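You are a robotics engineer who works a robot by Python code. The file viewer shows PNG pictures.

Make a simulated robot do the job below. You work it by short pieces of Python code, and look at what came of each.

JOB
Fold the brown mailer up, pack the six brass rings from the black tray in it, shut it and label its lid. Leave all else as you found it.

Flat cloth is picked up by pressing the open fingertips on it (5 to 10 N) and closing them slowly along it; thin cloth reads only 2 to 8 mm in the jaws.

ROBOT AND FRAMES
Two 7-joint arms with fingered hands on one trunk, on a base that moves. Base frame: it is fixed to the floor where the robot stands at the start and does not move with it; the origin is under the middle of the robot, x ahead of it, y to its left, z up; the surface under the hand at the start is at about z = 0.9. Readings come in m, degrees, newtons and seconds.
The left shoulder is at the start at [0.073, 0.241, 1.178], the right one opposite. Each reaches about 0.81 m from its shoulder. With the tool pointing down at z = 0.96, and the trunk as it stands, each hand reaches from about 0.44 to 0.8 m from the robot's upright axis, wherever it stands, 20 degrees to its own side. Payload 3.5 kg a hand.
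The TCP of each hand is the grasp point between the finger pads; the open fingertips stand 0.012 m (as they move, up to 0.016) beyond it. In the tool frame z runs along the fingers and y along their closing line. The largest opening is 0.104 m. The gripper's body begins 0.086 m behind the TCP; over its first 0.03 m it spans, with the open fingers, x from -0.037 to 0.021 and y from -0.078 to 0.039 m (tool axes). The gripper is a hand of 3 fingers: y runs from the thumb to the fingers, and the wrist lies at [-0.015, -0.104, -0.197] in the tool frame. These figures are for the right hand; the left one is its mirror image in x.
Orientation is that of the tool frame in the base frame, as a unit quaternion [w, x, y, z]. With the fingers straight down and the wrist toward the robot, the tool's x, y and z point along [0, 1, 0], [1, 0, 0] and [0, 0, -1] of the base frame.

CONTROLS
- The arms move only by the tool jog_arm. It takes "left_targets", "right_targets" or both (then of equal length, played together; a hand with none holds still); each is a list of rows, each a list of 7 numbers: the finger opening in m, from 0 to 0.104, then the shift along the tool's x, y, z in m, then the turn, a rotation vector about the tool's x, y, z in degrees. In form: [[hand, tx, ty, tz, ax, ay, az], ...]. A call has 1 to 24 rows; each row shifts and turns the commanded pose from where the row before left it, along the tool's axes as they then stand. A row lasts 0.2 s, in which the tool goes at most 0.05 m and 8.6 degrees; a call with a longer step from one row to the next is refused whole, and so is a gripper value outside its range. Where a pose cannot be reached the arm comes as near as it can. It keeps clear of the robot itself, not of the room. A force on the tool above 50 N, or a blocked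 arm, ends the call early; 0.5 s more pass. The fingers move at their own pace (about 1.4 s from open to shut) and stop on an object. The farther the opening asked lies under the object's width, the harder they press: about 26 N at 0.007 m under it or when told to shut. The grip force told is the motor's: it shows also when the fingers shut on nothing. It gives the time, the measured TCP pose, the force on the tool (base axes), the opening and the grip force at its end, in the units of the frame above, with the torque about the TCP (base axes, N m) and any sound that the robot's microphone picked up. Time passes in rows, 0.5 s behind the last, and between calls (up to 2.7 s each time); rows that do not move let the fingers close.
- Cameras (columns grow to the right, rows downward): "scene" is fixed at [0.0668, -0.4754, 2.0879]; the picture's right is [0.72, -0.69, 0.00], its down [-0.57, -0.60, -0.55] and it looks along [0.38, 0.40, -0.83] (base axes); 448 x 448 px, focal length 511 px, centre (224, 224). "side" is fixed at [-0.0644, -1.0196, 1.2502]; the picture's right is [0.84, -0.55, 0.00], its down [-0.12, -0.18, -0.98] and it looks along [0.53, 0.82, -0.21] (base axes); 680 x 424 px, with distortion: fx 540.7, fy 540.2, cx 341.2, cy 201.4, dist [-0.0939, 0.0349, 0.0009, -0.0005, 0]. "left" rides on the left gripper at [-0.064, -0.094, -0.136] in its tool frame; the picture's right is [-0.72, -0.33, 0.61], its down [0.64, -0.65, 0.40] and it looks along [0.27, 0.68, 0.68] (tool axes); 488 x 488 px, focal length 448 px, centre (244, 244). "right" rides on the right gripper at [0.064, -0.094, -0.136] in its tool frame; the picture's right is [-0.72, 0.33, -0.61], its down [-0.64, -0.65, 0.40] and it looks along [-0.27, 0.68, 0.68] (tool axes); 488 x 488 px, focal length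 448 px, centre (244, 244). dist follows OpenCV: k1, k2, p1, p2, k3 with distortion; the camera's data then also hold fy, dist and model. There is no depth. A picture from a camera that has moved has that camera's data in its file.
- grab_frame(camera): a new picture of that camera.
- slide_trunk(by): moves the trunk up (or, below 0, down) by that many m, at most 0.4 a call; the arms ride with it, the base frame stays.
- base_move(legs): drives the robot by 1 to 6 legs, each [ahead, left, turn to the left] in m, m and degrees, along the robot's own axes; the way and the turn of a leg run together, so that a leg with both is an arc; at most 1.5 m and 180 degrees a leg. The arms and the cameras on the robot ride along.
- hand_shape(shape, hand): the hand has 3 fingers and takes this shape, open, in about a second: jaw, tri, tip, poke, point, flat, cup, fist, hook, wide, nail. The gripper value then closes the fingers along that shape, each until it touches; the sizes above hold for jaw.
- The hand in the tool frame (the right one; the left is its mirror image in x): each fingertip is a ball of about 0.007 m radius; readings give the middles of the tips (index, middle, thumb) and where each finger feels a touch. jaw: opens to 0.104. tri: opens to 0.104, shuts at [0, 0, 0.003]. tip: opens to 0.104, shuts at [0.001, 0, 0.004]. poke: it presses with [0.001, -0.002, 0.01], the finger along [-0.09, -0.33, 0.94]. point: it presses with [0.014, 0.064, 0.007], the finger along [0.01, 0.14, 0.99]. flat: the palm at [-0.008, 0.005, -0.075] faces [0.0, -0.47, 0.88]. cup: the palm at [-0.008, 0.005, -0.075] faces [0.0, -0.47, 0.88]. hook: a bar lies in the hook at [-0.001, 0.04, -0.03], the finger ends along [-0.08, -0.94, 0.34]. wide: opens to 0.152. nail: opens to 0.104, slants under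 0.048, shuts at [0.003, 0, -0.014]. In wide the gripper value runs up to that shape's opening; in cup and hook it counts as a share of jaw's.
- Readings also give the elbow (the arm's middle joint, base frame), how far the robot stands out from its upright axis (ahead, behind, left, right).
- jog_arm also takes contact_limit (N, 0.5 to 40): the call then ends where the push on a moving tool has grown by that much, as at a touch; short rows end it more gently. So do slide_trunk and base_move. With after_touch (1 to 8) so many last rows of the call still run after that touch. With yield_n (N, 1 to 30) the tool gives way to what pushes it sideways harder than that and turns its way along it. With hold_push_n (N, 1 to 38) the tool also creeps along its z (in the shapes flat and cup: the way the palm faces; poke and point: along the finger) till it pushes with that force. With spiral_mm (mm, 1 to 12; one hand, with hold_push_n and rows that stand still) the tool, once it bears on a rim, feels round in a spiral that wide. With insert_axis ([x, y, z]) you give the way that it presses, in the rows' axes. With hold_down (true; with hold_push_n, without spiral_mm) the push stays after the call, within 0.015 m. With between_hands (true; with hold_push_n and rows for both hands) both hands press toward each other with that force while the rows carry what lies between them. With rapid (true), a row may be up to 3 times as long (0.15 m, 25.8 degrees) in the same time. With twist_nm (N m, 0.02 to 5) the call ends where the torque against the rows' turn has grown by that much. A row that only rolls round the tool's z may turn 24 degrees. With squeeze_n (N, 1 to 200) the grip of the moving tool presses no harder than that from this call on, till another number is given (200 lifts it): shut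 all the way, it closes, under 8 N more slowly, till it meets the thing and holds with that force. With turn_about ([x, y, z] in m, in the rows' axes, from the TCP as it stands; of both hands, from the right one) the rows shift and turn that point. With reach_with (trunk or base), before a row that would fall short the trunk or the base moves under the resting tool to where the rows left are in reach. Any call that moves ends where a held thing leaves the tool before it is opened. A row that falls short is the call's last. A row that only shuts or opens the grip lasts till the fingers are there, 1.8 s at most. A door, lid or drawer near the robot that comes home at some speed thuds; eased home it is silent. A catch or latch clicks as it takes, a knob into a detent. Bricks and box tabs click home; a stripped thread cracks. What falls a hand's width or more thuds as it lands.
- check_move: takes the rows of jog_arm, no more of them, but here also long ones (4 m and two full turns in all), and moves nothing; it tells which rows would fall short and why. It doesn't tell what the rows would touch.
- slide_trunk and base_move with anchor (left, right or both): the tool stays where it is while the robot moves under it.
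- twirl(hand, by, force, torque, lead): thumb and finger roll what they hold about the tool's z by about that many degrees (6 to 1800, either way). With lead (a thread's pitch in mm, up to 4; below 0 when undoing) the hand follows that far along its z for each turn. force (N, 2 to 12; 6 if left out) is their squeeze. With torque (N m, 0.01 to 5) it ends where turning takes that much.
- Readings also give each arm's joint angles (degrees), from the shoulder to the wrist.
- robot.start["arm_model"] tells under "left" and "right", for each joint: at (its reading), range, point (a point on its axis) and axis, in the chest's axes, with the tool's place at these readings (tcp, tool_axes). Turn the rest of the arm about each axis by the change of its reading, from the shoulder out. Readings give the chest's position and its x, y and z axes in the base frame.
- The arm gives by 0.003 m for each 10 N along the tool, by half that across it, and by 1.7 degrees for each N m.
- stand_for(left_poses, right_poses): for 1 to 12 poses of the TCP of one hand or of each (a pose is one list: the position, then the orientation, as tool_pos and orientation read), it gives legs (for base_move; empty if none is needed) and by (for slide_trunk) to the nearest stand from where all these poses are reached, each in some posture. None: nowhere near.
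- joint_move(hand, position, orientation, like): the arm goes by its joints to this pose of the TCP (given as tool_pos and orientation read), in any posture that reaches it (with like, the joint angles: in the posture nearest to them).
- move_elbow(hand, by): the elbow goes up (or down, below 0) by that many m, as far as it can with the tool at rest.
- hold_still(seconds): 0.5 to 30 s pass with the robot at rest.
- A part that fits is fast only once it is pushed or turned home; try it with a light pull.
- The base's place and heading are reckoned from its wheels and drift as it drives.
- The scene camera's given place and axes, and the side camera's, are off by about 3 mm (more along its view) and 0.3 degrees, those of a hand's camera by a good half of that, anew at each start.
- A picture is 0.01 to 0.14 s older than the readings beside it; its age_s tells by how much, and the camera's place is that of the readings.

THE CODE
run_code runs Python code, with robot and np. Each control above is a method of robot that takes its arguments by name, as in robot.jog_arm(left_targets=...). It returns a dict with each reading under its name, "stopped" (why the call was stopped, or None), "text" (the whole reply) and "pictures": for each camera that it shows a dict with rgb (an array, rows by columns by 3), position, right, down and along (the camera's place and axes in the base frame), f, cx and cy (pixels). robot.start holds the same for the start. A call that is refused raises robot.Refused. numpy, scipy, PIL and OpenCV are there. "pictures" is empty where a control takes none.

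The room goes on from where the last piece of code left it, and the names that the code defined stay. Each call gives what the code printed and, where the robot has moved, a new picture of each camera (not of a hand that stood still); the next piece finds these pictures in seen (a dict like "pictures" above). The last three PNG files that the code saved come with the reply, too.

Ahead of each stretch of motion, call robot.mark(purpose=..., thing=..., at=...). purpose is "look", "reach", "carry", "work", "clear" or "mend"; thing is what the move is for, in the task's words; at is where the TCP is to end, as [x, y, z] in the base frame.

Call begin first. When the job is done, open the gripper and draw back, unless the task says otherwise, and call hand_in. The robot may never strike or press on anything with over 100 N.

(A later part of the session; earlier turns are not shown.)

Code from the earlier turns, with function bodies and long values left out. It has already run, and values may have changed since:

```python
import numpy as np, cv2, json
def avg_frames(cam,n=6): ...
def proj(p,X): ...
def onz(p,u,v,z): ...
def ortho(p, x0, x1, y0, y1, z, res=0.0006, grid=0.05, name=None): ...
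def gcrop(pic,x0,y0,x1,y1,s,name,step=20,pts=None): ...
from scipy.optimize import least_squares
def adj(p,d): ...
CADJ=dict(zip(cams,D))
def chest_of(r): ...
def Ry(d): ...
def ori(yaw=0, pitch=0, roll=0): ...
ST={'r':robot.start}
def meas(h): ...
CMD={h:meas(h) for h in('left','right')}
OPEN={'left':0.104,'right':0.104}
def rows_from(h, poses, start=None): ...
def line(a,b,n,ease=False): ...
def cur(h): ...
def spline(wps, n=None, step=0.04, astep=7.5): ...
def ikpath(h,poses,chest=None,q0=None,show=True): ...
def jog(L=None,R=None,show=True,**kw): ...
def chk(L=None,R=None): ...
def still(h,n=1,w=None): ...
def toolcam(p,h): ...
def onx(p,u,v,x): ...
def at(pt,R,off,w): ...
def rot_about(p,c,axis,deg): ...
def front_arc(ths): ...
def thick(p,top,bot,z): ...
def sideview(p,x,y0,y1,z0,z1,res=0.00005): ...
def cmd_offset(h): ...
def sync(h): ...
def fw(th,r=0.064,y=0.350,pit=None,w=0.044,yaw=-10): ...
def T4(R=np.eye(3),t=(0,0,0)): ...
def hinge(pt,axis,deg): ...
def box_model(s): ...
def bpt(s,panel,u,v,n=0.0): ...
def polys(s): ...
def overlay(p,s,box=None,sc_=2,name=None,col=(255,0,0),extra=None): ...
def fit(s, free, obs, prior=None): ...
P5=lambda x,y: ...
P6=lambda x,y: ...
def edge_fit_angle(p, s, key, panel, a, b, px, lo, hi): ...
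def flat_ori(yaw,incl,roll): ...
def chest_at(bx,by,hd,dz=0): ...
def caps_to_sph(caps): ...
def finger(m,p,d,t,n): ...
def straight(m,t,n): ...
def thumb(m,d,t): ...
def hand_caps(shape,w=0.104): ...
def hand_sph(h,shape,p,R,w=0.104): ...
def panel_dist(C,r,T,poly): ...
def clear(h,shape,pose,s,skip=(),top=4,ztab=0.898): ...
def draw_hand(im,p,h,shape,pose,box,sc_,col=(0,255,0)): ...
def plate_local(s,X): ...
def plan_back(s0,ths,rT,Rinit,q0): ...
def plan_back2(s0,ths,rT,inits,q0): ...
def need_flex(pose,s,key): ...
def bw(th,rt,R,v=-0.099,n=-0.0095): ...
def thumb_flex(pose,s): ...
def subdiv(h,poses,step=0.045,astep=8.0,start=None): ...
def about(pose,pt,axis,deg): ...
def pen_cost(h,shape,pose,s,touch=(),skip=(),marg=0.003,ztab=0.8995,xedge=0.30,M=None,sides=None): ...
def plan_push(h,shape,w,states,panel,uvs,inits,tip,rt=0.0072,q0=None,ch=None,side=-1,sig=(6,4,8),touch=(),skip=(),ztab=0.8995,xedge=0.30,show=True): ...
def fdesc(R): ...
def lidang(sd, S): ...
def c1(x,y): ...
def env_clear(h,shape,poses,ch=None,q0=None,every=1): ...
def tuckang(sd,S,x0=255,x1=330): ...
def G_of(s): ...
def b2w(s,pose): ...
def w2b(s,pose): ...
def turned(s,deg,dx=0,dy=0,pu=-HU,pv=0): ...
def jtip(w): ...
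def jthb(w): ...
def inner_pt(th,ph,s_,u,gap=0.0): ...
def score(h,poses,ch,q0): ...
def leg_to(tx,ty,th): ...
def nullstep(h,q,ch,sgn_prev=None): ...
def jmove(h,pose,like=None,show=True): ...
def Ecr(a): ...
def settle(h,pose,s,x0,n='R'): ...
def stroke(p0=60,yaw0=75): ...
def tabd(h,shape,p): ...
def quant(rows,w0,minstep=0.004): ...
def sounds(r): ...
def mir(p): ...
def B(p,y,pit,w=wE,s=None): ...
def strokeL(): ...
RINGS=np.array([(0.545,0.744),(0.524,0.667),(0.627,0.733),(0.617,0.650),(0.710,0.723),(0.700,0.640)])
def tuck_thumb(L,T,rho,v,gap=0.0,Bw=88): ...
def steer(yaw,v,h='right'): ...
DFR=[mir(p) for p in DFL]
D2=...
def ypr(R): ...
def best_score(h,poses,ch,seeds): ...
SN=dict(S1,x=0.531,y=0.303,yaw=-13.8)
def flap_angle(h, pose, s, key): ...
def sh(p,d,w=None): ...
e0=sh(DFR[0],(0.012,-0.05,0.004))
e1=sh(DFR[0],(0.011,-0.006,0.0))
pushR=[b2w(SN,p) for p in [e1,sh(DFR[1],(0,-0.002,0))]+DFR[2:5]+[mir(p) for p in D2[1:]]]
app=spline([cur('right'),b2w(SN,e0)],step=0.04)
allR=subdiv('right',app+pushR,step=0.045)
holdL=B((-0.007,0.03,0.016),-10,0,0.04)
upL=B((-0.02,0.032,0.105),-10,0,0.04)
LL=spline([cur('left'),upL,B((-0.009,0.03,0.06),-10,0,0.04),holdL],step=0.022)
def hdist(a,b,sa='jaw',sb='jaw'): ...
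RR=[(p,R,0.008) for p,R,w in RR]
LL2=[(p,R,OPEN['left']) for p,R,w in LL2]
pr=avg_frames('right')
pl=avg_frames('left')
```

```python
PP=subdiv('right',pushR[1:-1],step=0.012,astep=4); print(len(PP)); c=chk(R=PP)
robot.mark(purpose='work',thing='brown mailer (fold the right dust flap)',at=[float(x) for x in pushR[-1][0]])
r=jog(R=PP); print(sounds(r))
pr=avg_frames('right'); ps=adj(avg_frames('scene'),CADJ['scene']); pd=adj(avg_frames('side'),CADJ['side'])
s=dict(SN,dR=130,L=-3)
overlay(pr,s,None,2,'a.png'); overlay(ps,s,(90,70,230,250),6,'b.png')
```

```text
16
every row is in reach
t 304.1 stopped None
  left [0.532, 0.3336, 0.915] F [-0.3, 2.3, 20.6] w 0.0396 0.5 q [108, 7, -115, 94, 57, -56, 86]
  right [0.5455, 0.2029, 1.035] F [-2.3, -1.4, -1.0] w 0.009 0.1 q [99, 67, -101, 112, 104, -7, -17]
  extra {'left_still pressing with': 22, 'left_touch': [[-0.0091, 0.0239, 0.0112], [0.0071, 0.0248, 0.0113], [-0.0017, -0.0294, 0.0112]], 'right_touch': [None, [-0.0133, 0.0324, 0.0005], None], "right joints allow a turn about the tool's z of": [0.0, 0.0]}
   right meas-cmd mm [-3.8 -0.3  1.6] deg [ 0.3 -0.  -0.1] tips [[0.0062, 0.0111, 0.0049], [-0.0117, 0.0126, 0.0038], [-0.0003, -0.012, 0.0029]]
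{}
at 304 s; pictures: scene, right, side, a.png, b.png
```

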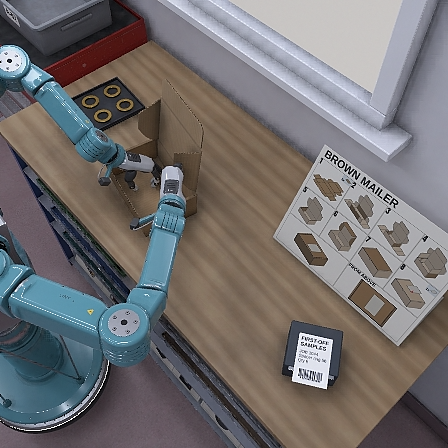

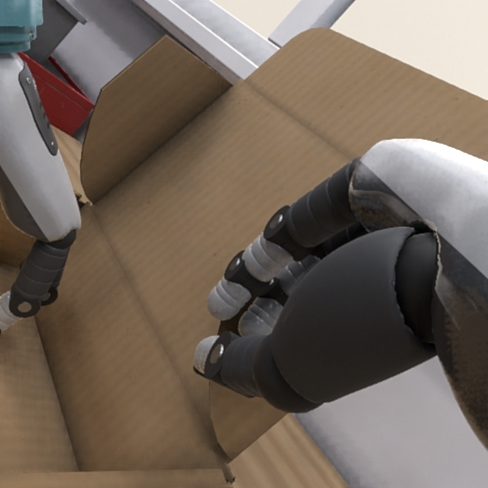

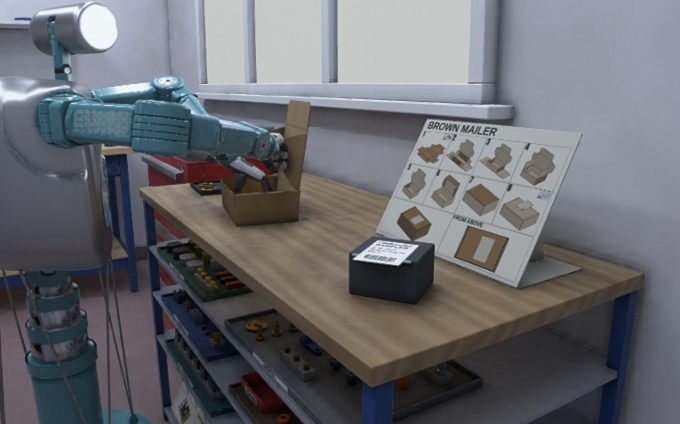

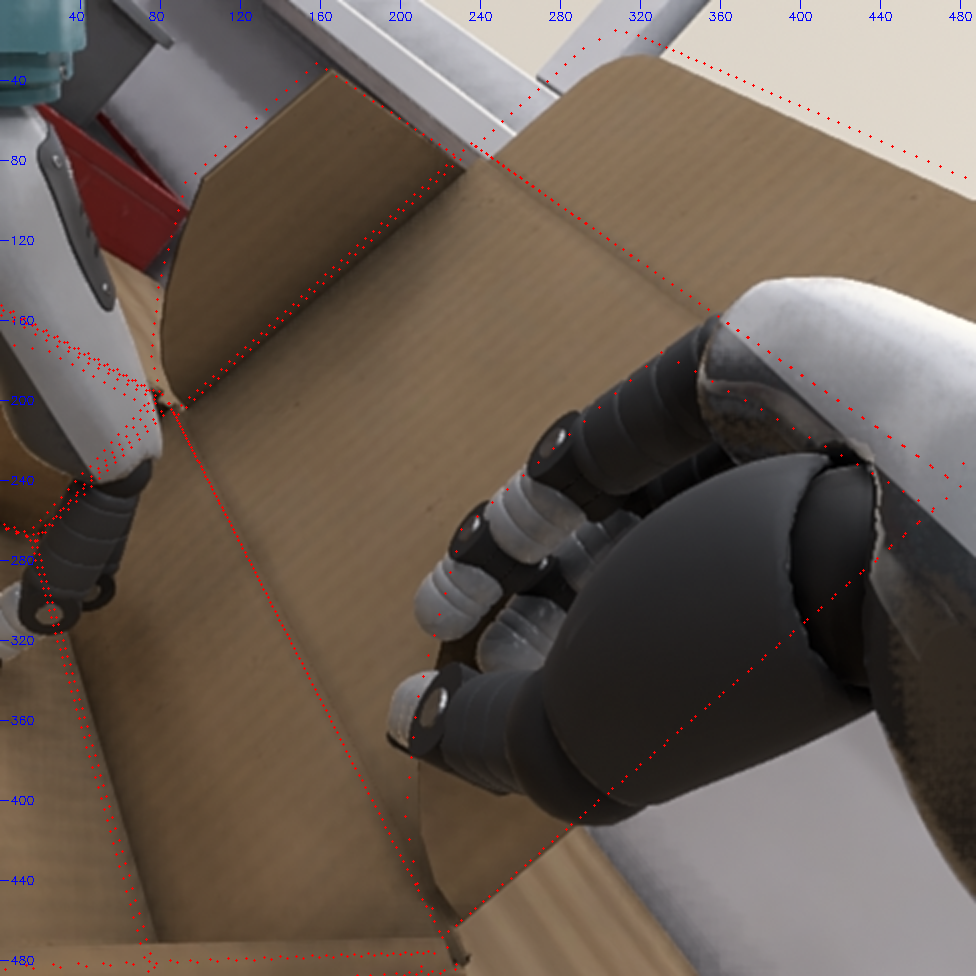

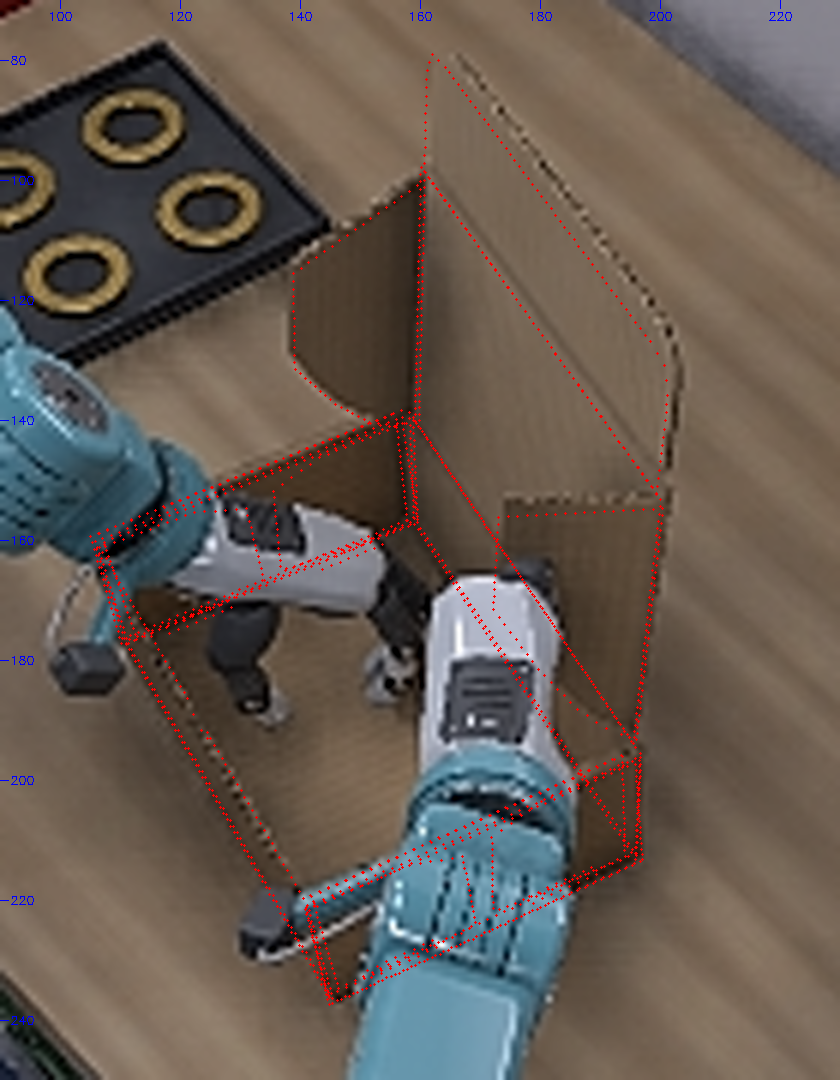

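```python
P1=subdiv('right',[pushR[-1]],step=0.008,astep=4)
back=spline([pushR[-1],b2w(SN,mir(D2[2])),B((0.018,-0.125,0.135),60,38,0.008),B((0.005,-0.175,0.145),62,33,0.008),B((0.02,-0.245,0.15),64,28,0.008)],step=0.022,astep=6)
for p in back: print(np.round(w2b(SN,p)[0],3),clear('right','jaw',p,dict(SN,dR=97,L=-5),top=2))
PP=P1+[P1[-1]]+back; print(len(PP)); c=chk(R=PP)
```

```text
[ 0.039 -0.096  0.132] [(-9, 'dR', 'm1'), (33, 'L', 'm3')]
[ 0.026 -0.112  0.133] [(-7, 'dR', 'm2'), (35, 'iR', 'th3')]
[ 0.016 -0.129  0.136] [(8, 'dR', 'i2'), (39, 'oR', 'th3')]
[ 0.008 -0.148  0.14 ] [(27, 'dR', 'i2'), (51, 'oR', 'th3')]
[ 0.004 -0.167  0.144] [(45, 'dR', 'i2'), (67, 'oR', 'i3')]
[ 0.007 -0.186  0.146] [(61, 'dR', 'i2'), (78, 'oR', 'i3')]
[ 0.011 -0.205  0.148] [(78, 'dR', 'i2'), (92, 'oR', 'i3')]
[ 0.015 -0.225  0.149] [(96, 'dR', 'i2'), (107, 'oR', 'i3')]
[ 0.02  -0.245  0.15 ] [(115, 'dR', 'i2'), (123, 'oR', 'i3')]
12
every row is in reach
at 304 s; pictures: scene, side
```

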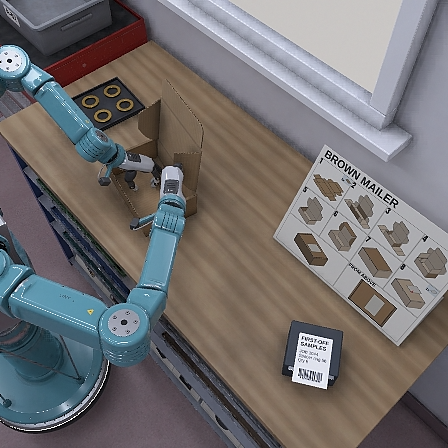

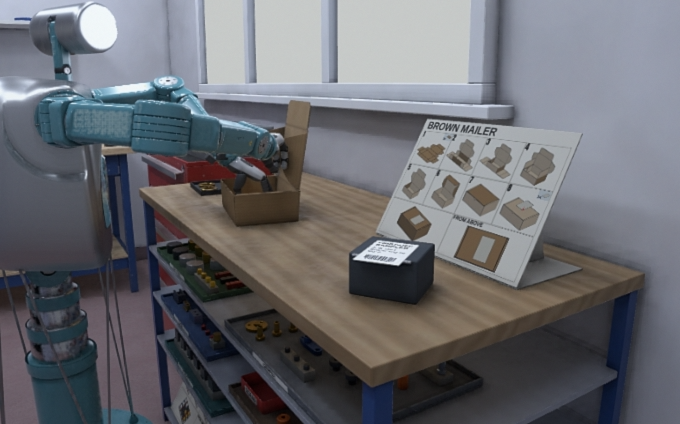

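```python
r=jog(R=P1)
pr=avg_frames('right'); ps=adj(avg_frames('scene'),CADJ['scene'])
s=dict(SN,dR=143,L=-6.5)
overlay(pr,s,None,2,'a.png'); overlay(ps,s,(130,70,230,220),7,'b.png')
```

```text
t 305.0 stopped None
  left [0.5319, 0.3337, 0.915] F [-0.8, 1.6, 20.1] w 0.0397 0.2 q [109, 7, -115, 95, 57, -56, 86]
  right [0.5572, 0.2105, 1.0358] F [-3.9, -3.1, 1.1] w 0.0089 0.0 q [86, 66, -85, 114, 60, -12, 24]
  extra {'left_still pressing with': 22, 'left_touch': [[-0.0095, 0.0239, 0.011], [0.0072, 0.0252, 0.0109], [-0.0021, -0.031, 0.0105]], 'right_touch': [None, [-0.0119, 0.0302, -0.0004], None], "right joints allow a turn about the tool's z of": [150.0, 0.0]}
   right meas-cmd mm [-4.5 -0.9  3.1] deg [ 0.4 -0.1 -0.2] tips [[0.0062, 0.0111, 0.0049], [-0.0108, 0.0091, 0.0029], [-0.0003, -0.012, 0.0029]]
at 305 s; pictures: scene, right, side, a.png, b.png
```

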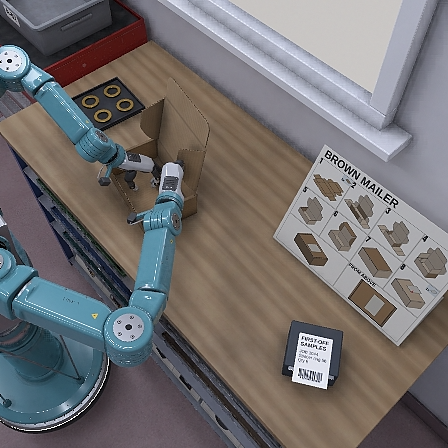

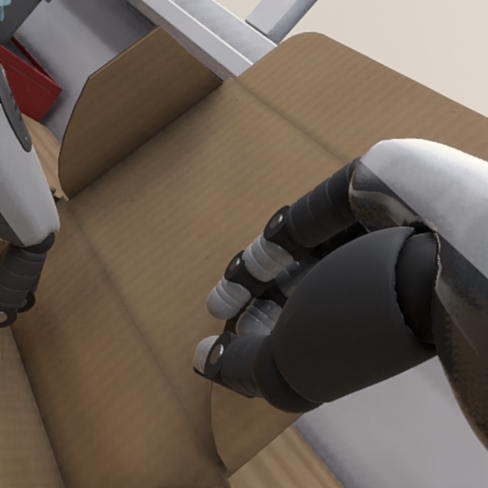

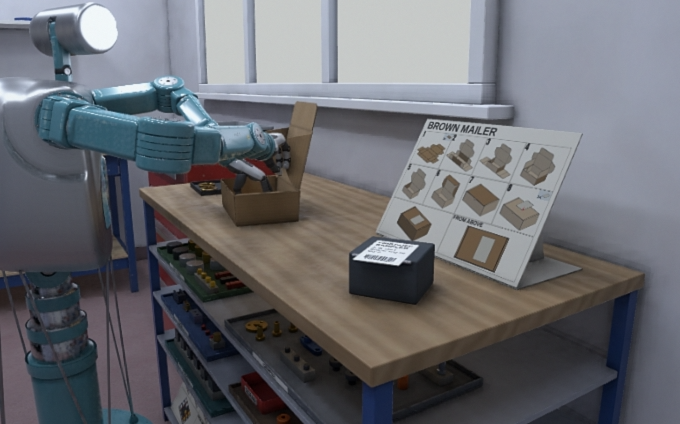

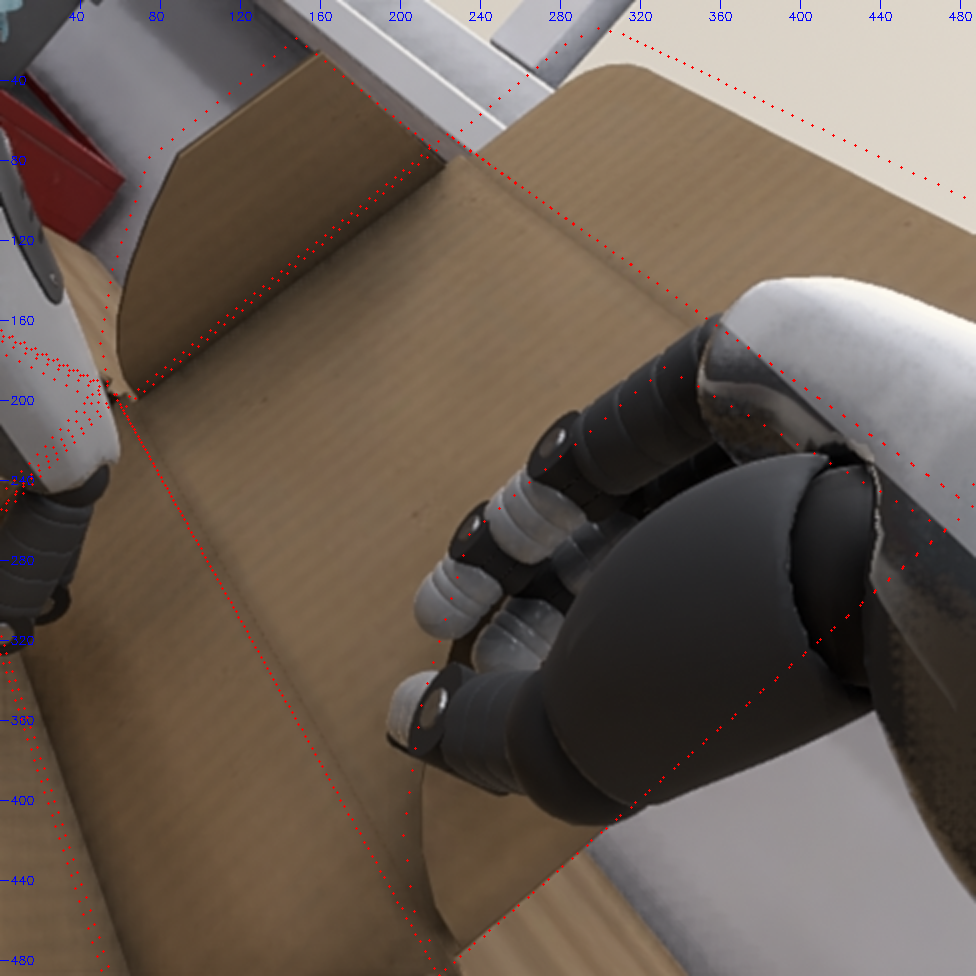

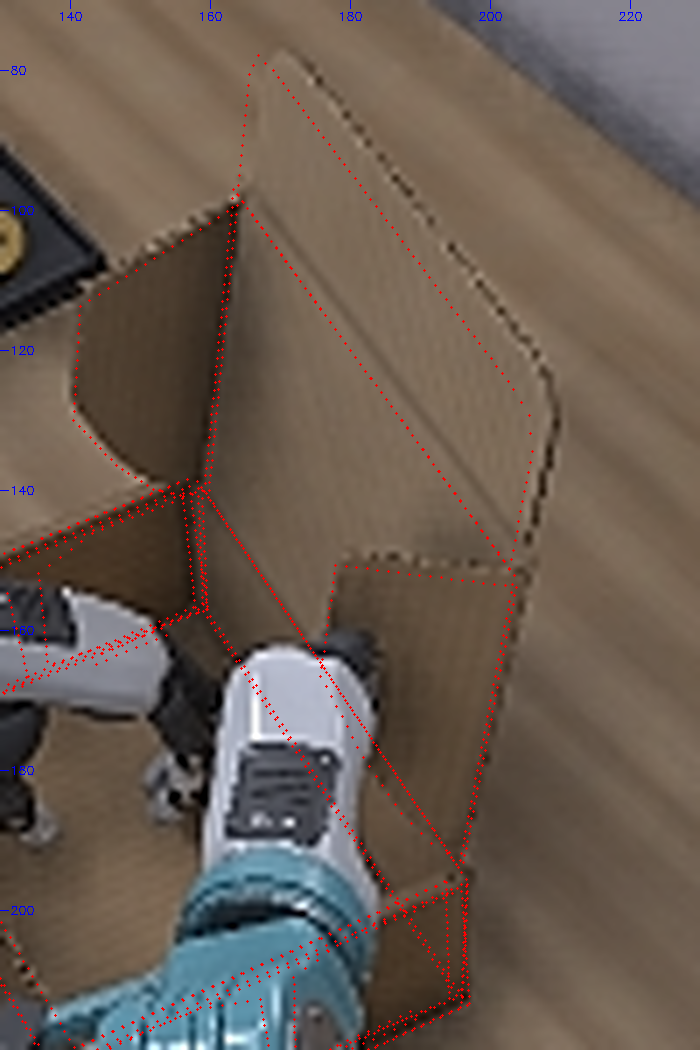

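```python
robot.mark(purpose='clear',thing='brown mailer (right dust flap)',at=[float(x) for x in back[-1][0]])
r=jog(R=back)
pr=avg_frames('right'); ps=adj(avg_frames('scene'),CADJ['scene']); pd=adj(avg_frames('side'),CADJ['side'])
s=dict(SN,dR=97,L=-5)
overlay(pr,s,None,2,'a.png'); overlay(ps,s,(130,70,230,220),7,'b.png')
```

```text
t 308.1 stopped None
  left [0.532, 0.3335, 0.915] F [-0.7, 2.8, 22.0] w 0.0399 0.5 q [109, 7, -115, 95, 58, -56, 86]
  right [0.4911, 0.0619, 1.0517] F [-0.5, -0.6, -0.3] w 0.0083 0.0 q [77, 81, -66, 99, 138, -47, -59]
  extra {'left_still pressing with': 22, 'left_touch': [[-0.0091, 0.0235, 0.0105], [0.0065, 0.0251, 0.0109], [-0.0024, -0.0307, 0.0109]], "right joints allow a turn about the tool's z of": [20.0, -140.0]}
   right meas-cmd mm [-0.9  1.6 -0.3] deg [ 0.1 -0.2 -0. ] tips [[0.0062, 0.0111, 0.0049], [-0.0106, 0.0116, 0.0041], [-0.0003, -0.012, 0.0029]]
at 308 s; pictures: scene, right, side, a.png, b.png
```

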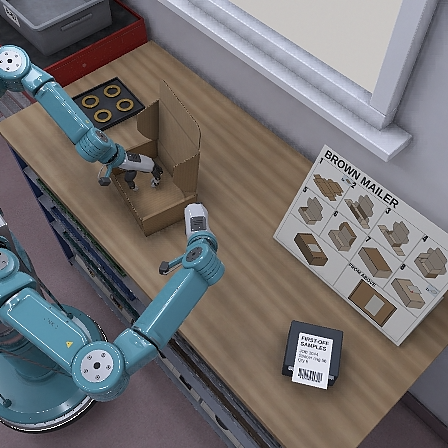

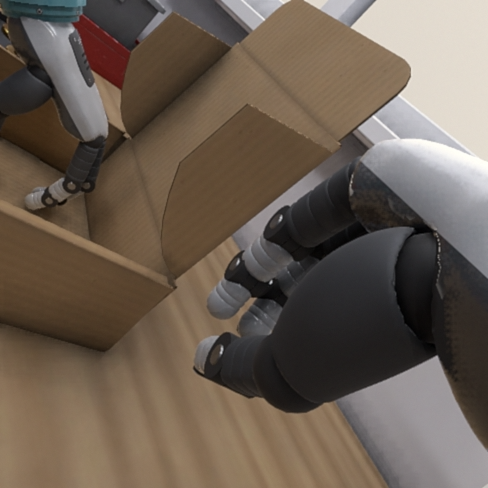

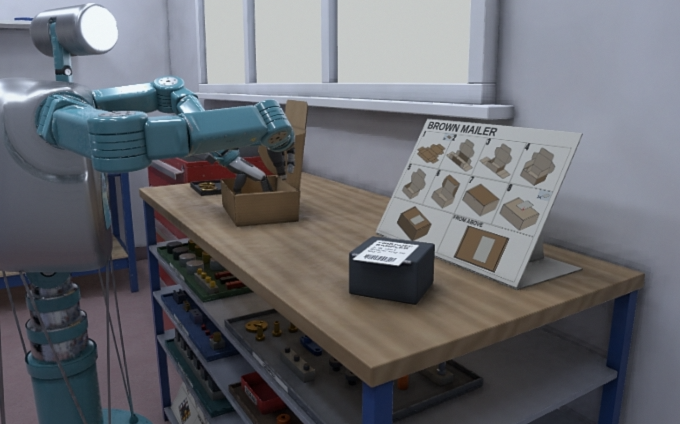

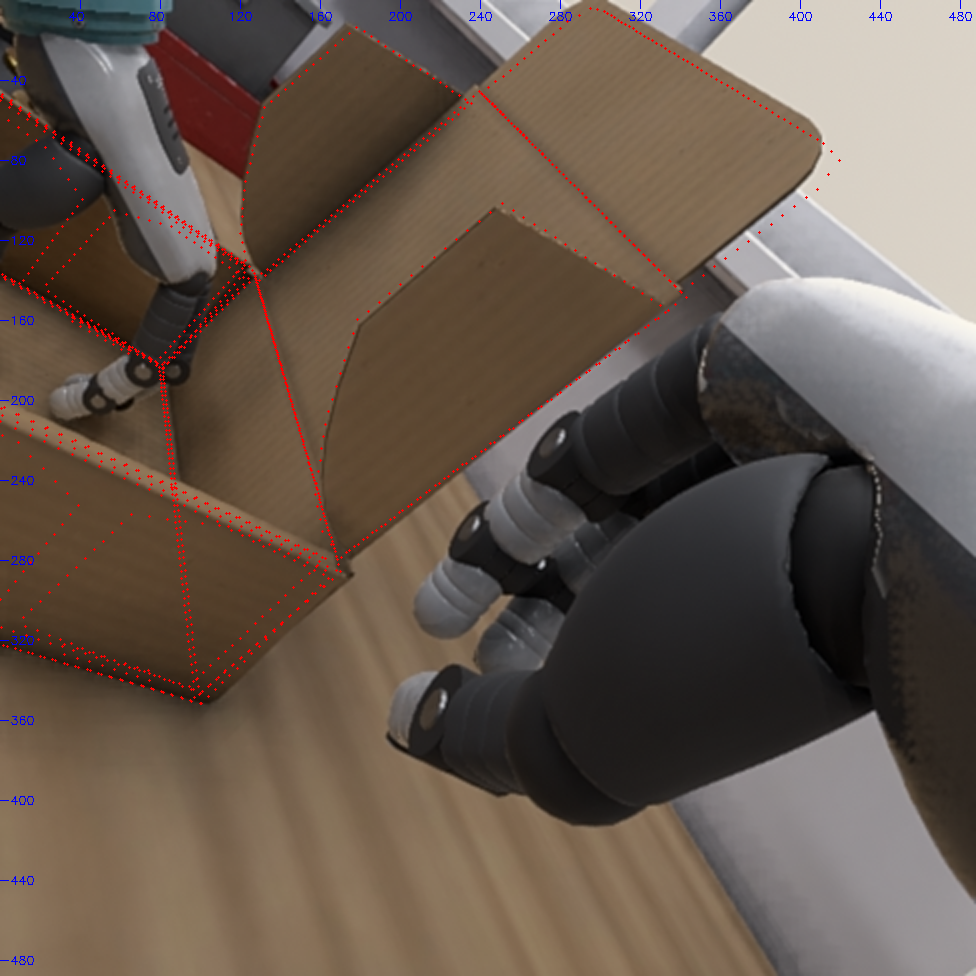

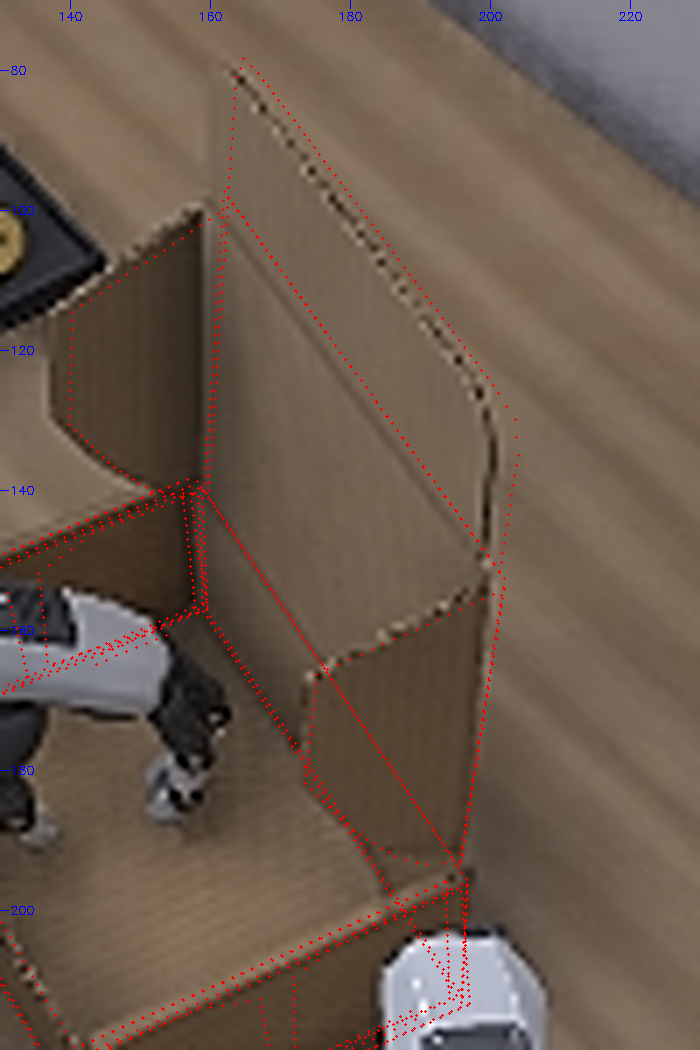

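```python
SN=dict(SN,dR=97.5,L=-2.3); S0=dict(SN,x=0,y=0,z=0,yaw=0)
TRAY=np.array([(0.505,0.80),(0.485,0.617),(0.747,0.585),(0.768,0.767)])
print(RINGS)
def tray_clear(pose,rings,skip=None,shape='jaw',zt=0.903):
    C,r_,n=hand_sph('left',shape,*pose); best=[]
    d=[]
    for a,b in zip(TRAY,np.roll(TRAY,-1,0)):
        t=np.clip(((C[:,:2]-a)@(b-a))/((b-a)@(b-a)),0,1); dh=np.maximum(np.linalg.norm(C[:,:2]-(a+t[:,None]*(b-a)),axis=1)-0.004,0)
        d.append(np.hypot(dh,np.maximum(C[:,2]-0.918,0))-r_)
    d=np.min(d,0); best.append((round(d.min()*1e3),'rim',str(n[d.argmin()])))
    dd=[]
    for k,c in enumerate(rings):
        if k==skip or c is None: continue
        dh=np.maximum(np.abs(np.linalg.norm(C[:,:2]-np.array(c[:2]),axis=1)-0.023)-0.005,0); dd.append(np.hypot(dh,np.maximum(C[:,2]-zt-0.007,0))-r_)
    if dd:
        d=np.min(dd,0); best.append((round(d.min()*1e3),'ring',str(n[d.argmin()])))
    return best
ch=chest_of(ST['r']); qn=np.array(ST['r']['left_joint angles'])
for k,c in enumerate(RINGS):
    for yaw in(-52,-40,-7,25,38):
        p=(np.array([c[0],c[1],0.914]),ori(yaw,0),0.068)
        s_,Q=score('left',[(p[0]+[0,0,0.08],p[1],p[2]),p],ch,qn)
        print(k,yaw,tray_clear(p,RINGS,k),round(s_),np.round(Q[-1]).astype(int))
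for v in(-0.068,-0.035,0,0.035,0.062):
    for yaw in(-30,-10,10):
        best=max((min(clear('left','jaw',B((u,v,z),yaw,0,0.068),SN,top=1,skip=('floor',),ztab=0.8)[0] for z in(0.012,0.05,0.09)),u) for u in np.arange(-0.02,0.03,0.005))
        print(v,yaw,best,round(score('left',[B((best[1],v,0.11),yaw,0,0.068),B((best[1],v,0.012),yaw,0,0.068)],ch,qn)[0]))
```

```text
[[0.545 0.744]
 [0.524 0.667]
 [0.627 0.733]
 [0.617 0.65 ]
 [0.71  0.723]
 [0.7   0.64 ]]
0 -52 [(3, 'rim', 'th3'), (15, 'ring', 'm3')] 46 [ 76  75 -75  97 103 -51 -33]
0 -40 [(-2, 'rim', 'th3'), (8, 'ring', 'm3')] 40 [ 78  77 -78 103  92 -47 -13]
0 -7 [(-8, 'rim', 'th3'), (6, 'ring', 'i3')] 27 [ 79  78 -81 115  56 -54  46]
0 25 [(-3, 'rim', 'th3'), (12, 'ring', 'i3')] 24 [ 84  70 -86 118  44 -79  85]
0 38 [(0, 'rim', 'm3'), (16, 'ring', 'th3')] 21 [ 89  65 -91 117  45 -87  98]
1 -52 [(-8, 'rim', 'th3'), (24, 'ring', 'm3')] 33 [ 78  72 -78 109  89 -49 -12]
1 -40 [(-8, 'rim', 'th3'), (18, 'ring', 'm3')] 28 [ 79  73 -80 114  76 -48   9]
1 -7 [(-4, 'rim', 'th3'), (16, 'ring', 'i2')] 19 [ 81  70 -83 124  47 -65  61]
1 25 [(-8, 'rim', 'th3'), (16, 'ring', 'm3')] 19 [ 90  59 -94 124  44 -88  99]
1 38 [(-8, 'rim', 'th3'), (8, 'ring', 'm3')] 17 [  96   54 -100  121   48  -95  113]
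2 -52 [(8, 'rim', 'th3'), (16, 'ring', 'm3')] 48 [ 76  58 -67  73 100 -60 -40]
2 -40 [(15, 'rim', 'th3'), (10, 'ring', 'm3')] 54 [ 78  61 -72  81  93 -53 -21]
2 -7 [(29, 'rim', 'm2'), (4, 'ring', 'th3')] 48 [ 81  63 -79  95  61 -55  37]
2 25 [(6, 'rim', 'm2'), (13, 'ring', 'i3')] 34 [ 86  57 -85  97  47 -75  77]
2 38 [(0, 'rim', 'm3'), (21, 'ring', 'i3')] 27 [ 90  53 -90  95  47 -82  90]
3 -52 [(1, 'rim', 'i3'), (16, 'ring', 'm3')] 52 [ 78  54 -72  84  92 -55 -23]
3 -40 [(7, 'rim', 'i2'), (10, 'ring', 'm3')] 52 [ 80  56 -76  90  81 -52  -2]
3 -7 [(31, 'rim', 'i2'), (7, 'ring', 'i3')] 42 [ 83  55 -82 101  53 -62  51]
3 25 [(13, 'rim', 'th3'), (13, 'ring', 'i3')] 29 [ 90  47 -91 100  46 -81  89]
3 38 [(6, 'rim', 'th3'), (16, 'ring', 'm3')] 23 [ 94  43 -96  97  49 -88 101]
4 -52 [(2, 'rim', 'm3'), (21, 'ring', 'i3')] 28 [ 83  33 -57  30  94 -70 -60]
4 -40 [(-2, 'rim', 'm3'), (17, 'ring', 'th3')] 45 [ 81  41 -63  47  91 -61 -37]
4 -7 [(-3, 'rim', 'm3'), (5, 'ring', 'th3')] 54 [ 83  47 -76  68  66 -54  22]
4 25 [(0, 'rim', 'i3'), (16, 'ring', 'th3')] 40 [ 87  42 -82  70  49 -69  65]
4 38 [(0, 'rim', 'm3'), (25, 'ring', 'th3')] 33 [ 89  38 -86  67  47 -76  78]
5 -52 [(2, 'rim', 'i3'), (25, 'ring', 'th3')] 46 [ 81  35 -64  51  92 -63 -40]
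5 -40 [(-1, 'rim', 'm3'), (17, 'ring', 'th3')] 52 [ 81  39 -70  61  85 -56 -19]
5 -7 [(-3, 'rim', 'm3'), (5, 'ring', 'th3')] 50 [ 84  42 -79  75  58 -58  37]
5 25 [(0, 'rim', 'i3'), (16, 'ring', 'th3')] 35 [ 89  35 -86  74  47 -75  76]
5 38 [(5, 'rim', 'i2'), (16, 'ring', 'm3')] 29 [ 91  30 -90  69  48 -81  87]
-0.068 -30 ((3, 'F', 'th1'), np.float64(-0.02)) 23
-0.068 -10 ((11, 'dR', 'i1'), np.float64(3.469446951953614e-18)) 16
-0.068 10 ((17, 'F', 'th1'), np.float64(3.469446951953614e-18)) 9
-0.035 -30 ((23, 'B', 'm1'), np.float64(3.469446951953614e-18)) 27
-0.035 -10 ((17, 'F', 'th1'), np.float64(3.469446951953614e-18)) 23
-0.035 10 ((17, 'F', 'th1'), np.float64(3.469446951953614e-18)) 16
0 -30 ((23, 'B', 'm1'), np.float64(3.469446951953614e-18)) 33
0 -10 ((17, 'F', 'th1'), np.float64(3.469446951953614e-18)) 29
0 10 ((17, 'F', 'th1'), np.float64(3.469446951953614e-18)) 22
0.035 -30 ((23, 'B', 'm1'), np.float64(3.469446951953614e-18)) 39
0.035 -10 ((17, 'F', 'th1'), np.float64(3.469446951953614e-18)) 35
0.035 10 ((17, 'F', 'th1'), np.float64(3.469446951953614e-18)) 29
0.062 -30 ((13, 'iL', 'th1'), np.float64(0.0050000000000000044)) 43
0.062 -10 ((17, 'F', 'th1'), np.float64(3.469446951953614e-18)) 40
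0.062 10 ((12, 'dL', 'palm'), np.float64(3.469446951953614e-18)) 32
at 308 s; pictures: none, as the robot has not moved
```

```python
sync('left'); print(CMD['left'][0]-meas('left')[0])
hov=(np.array([0.497,0.652,1.015]),ori(-15,0),0.04)
wp=[cur('left'),B((-0.009,0.031,0.06),-10,0,0.04),B((-0.022,0.04,0.11),-10,0,0.04),B((-0.05,0.10,0.125),-8,0,0.04),B((-0.085,0.2,0.125),-5,0,0.04),hov]
LL=spline(wp,step=0.042); LL=[(p,R,OPEN['left']) for p,R,w in LL]
for p in LL: print(np.round(p[0],3),clear('left','jaw',p,SN,top=2))
c=chk(L=LL); o=ikpath('left',LL[::3]+[LL[-1]])
```

```text
[-0.0017  0.0007 -0.013 ]
[0.53  0.335 0.941] [(18, 'F', 'th1'), (27, 'floor', 'th3')]
[0.528 0.337 0.98 ] [(30, 'F', 'th2'), (47, 'L', 'm1')]
[0.519 0.348 1.013] [(34, 'F', 'th3'), (46, 'dL', 'palm')]
[0.511 0.382 1.024] [(25, 'dL', 'm1'), (35, 'F', 'th3')]
[0.505 0.423 1.027] [(28, 'dL', 'm1'), (34, 'iL', 'th3')]
[0.5   0.461 1.027] [(37, 'oL', 'i3'), (37, 'sL', 'i3')]
[0.497 0.499 1.027] [(59, 'oL', 'i3'), (59, 'sL', 'i3')]
[0.496 0.538 1.027] [(90, 'oL', 'i3'), (90, 'sL', 'i3')]
[0.496 0.576 1.024] [(115, 'table', 'th3'), (125, 'oL', 'i3')]
[0.496 0.614 1.02 ] [(111, 'table', 'th3'), (160, 'oL', 'i3')]
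[0.497 0.652 1.015] [(106, 'table', 'th3'), (196, 'oL', 'i3')]
every row is in reach
[0.53  0.335 0.941] err 0.000 m 35 [ 101   12 -100   96   55  -68   76] [0.41 0.67 1.18]
[0.511 0.382 1.024] err 0.000 m 36 [108  21 -92 108  63 -77  74] [0.4  0.72 1.22]
[0.497 0.499 1.027] err 0.000 m 19 [107  43 -89 125  64 -78  71] [0.36 0.82 1.21]
[0.496 0.614 1.02 ] err 0.000 m 14 [102  66 -85 130  66 -74  57] [0.28 0.91 1.19]
[0.497 0.652 1.015] err 0.000 m 14 [ 97  73 -81 130  67 -72  51] [0.25 0.93 1.18]
at 308 s; pictures: scene, side
```

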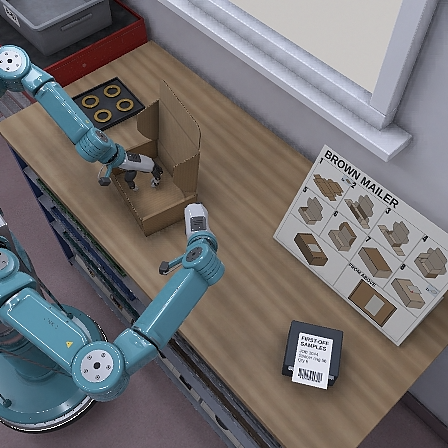

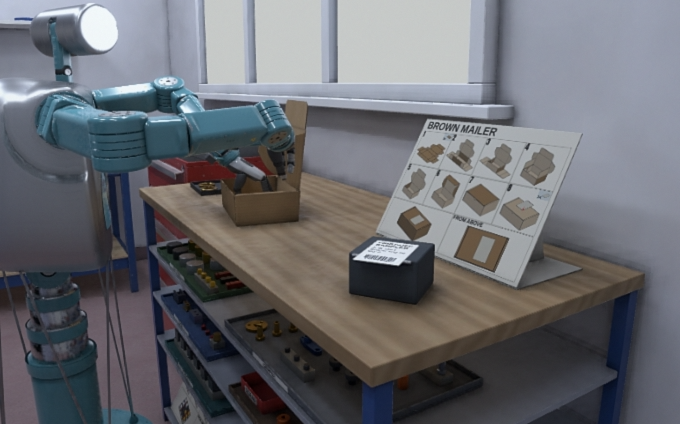

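```python
for z in(0.9,1.0,1.1): print(z,[np.round(onz(ps,u,v,z)[:2],2).tolist() for u,v in[(5,98),(145,27),(42,42),(100,5),(0,122)]])
robot.mark(purpose='reach',thing='brass ring',at=[0.524,0.667,0.915])
r=jog(L=LL)
pl=avg_frames('left'); ps=adj(avg_frames('scene'),CADJ['scene'])
gcrop(pl,0,0,488,488,2,'a.png',40); ortho(pl,0.46,0.80,0.55,0.83,0.906,res=0.0003,name='b.png');
```

```text
0.9 [[0.43, 0.95], [1.01, 0.93], [0.68, 1.12], [0.97, 1.16], [0.36, 0.87]]
1.0 [[0.4, 0.83], [0.93, 0.81], [0.63, 0.98], [0.89, 1.02], [0.34, 0.75]]
1.1 [[0.37, 0.71], [0.85, 0.69], [0.58, 0.85], [0.81, 0.88], [0.31, 0.64]]
t 311.1 stopped None
  left [0.4986, 0.654, 1.0169] F [0.3, 0.5, 0.3] w 0.0396 0.0 q [133, 70, -120, 130, 71, -62, 55]
  right [0.4941, 0.0619, 1.0504] F [-0.9, 0.8, 0.3] w 0.0083 0.0 q [78, 81, -66, 99, 138, -47, -58]
  extra {"left joints allow a turn about the tool's z of": [210.0, -140.0]}
   left meas-cmd mm [1.6 2.  1.9] deg [ 0.6  0.2 -0. ] tips [[-0.0064, 0.0265, 0.0036], [0.011, 0.0274, 0.0031], [0.0005, -0.0283, 0.0031]]
at 311 s; pictures: scene, left, side, a.png, b.png
```

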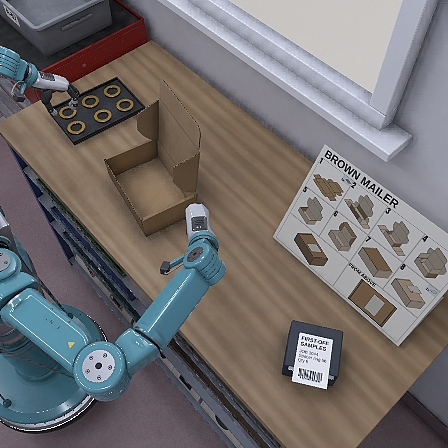

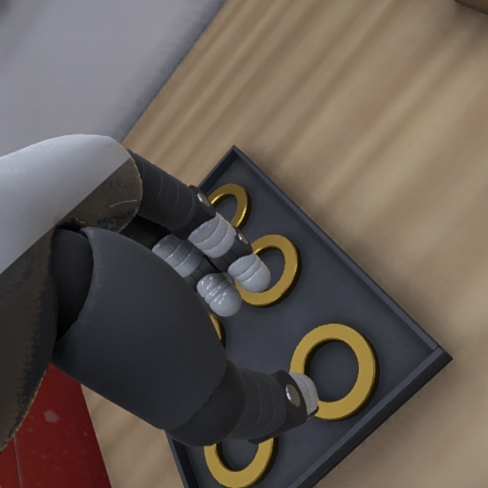

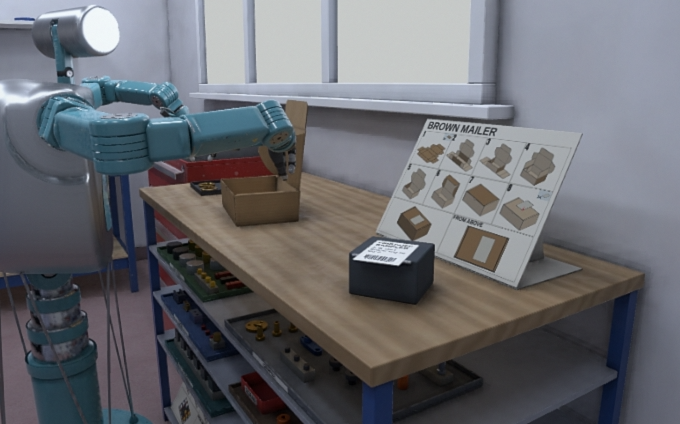

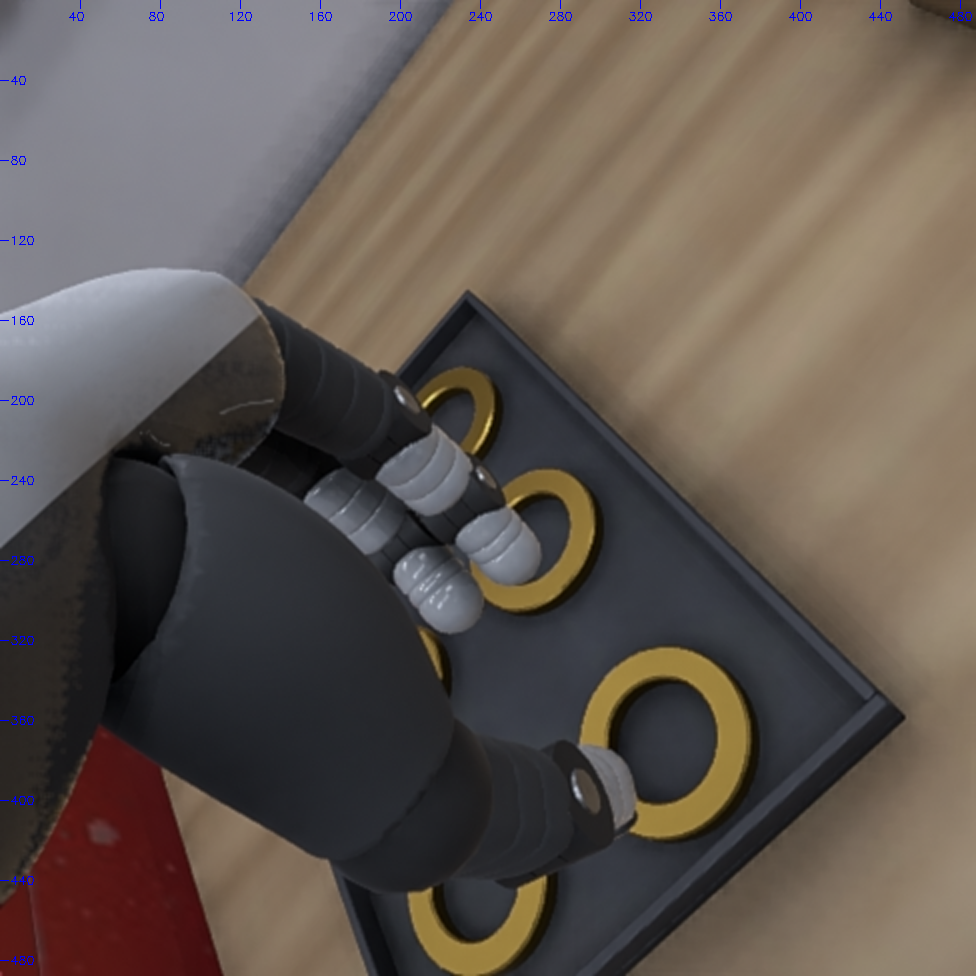

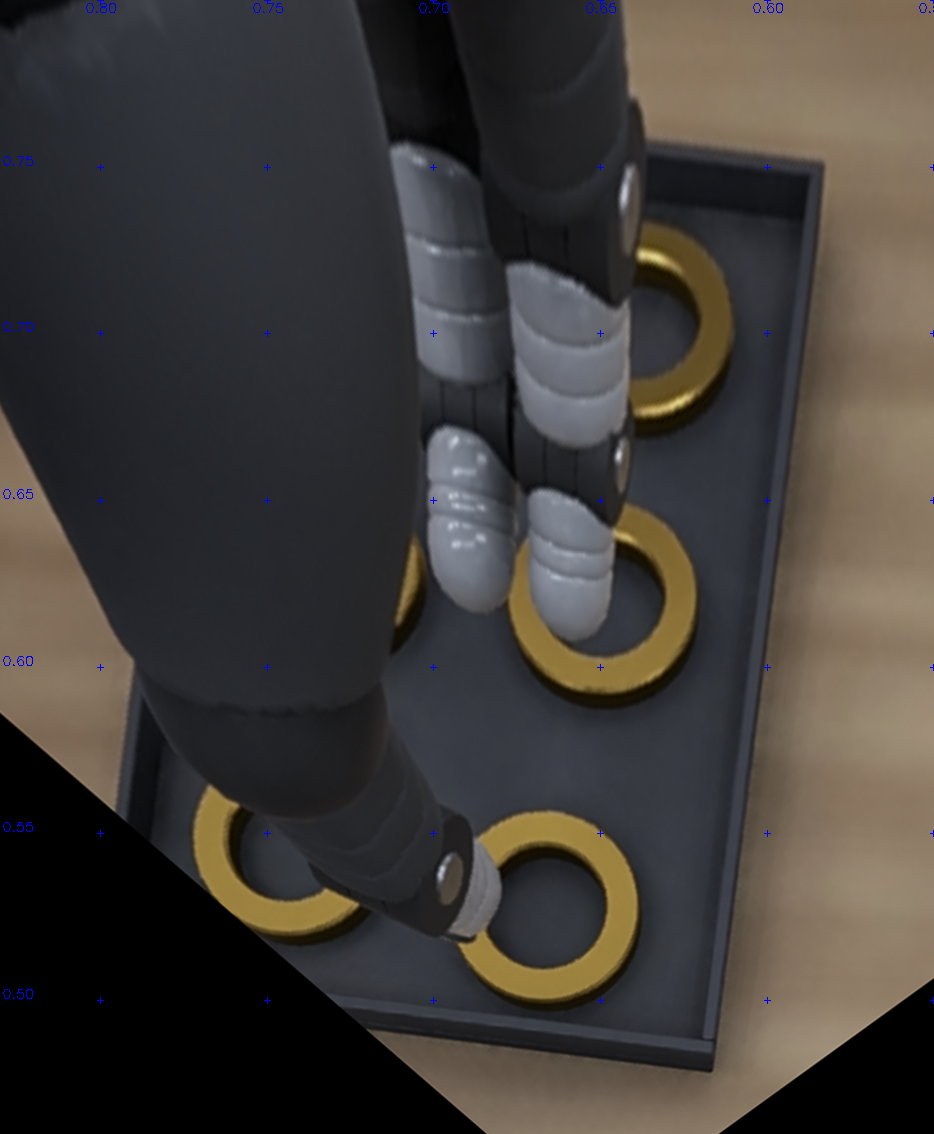

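```python
gcrop(pl,330,280,488,460,6,'a.png',20); gcrop(ps,40,65,155,150,9,'b.png',10); gcrop(pl,190,130,330,320,5,'c.png',20);
def gold(p):
    im=p['rgb'].astype(float); return (im[...,0]-im[...,2])/(im.sum(-1)+20)
def ring_fit(p,c0,z=0.908,mask_fn=None,ro=0.028,ri=0.018,thr=None,show=True):
    # match the top face's outline (outer and inner circle) on edges of the gold measure
    from scipy.ndimage import map_coordinates
    g=(p['rgb'][...,0].astype(float)-p['rgb'][...,2]); V=p['rgb'].astype(float).mean(-1)
    c=np.array(c0[:2],float)
    for it in range(3):
        pts=[]
        for a in np.radians(np.arange(0,360,5)):
            d=np.array([np.cos(a),np.sin(a)]); rr=np.arange(0.010,0.037,0.0002)
            uv=proj(p,np.c_[c+rr[:,None]*d,np.full(len(rr),z)])-0.5
            if uv.min()<1 or uv.max()>p['rgb'].shape[0]-2: continue
            f=map_coordinates(g,[uv[:,1],uv[:,0]],order=1); pk=f.max()
            if pk<50: continue
            on=np.where(f>pk*0.55)[0]; r0,r1=rr[on[0]],rr[on[-1]]
            if 0.0085<r1-r0<0.0118 and on[0]>0 and on[-1]<len(rr)-1: pts.append((c+r0*d,c+r1*d))
        if len(pts)<8: return None
        pts=np.array(pts)
        so=least_squares(lambda x:np.r_[np.linalg.norm(pts[:,0]-x[:2],axis=1)-(x[2]-0.005),np.linalg.norm(pts[:,1]-x[:2],axis=1)-(x[2]+0.005)],np.r_[c,0.023],loss='soft_l1',f_scale=0.0004,x_scale=0.001)
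        c=so.x[:2]
    if show: print(np.round(c,4),'rmid %.4f'%so.x[2],'n',len(pts),'width %.4f'%np.median(np.linalg.norm(pts[:,1]-pts[:,0],axis=1)))
    return c
for c0 in RINGS: print(c0,end=' '); ring_fit(pl,np.array(c0)+[0.002,0]) is None and print('none')
```

```text
[0.545 0.744] [0.547  0.7424] rmid 0.0233 n 15 width 0.0098
[0.524 0.667] [0.527  0.6664] rmid 0.0233 n 58 width 0.0092
[0.627 0.733] none
[0.617 0.65 ] [0.6186 0.649 ] rmid 0.0231 n 47 width 0.0098
[0.71  0.723] none
[0.7  0.64] [0.7003 0.6386] rmid 0.0231 n 36 width 0.0102
at 311 s; pictures: a.png, b.png, c.png
```

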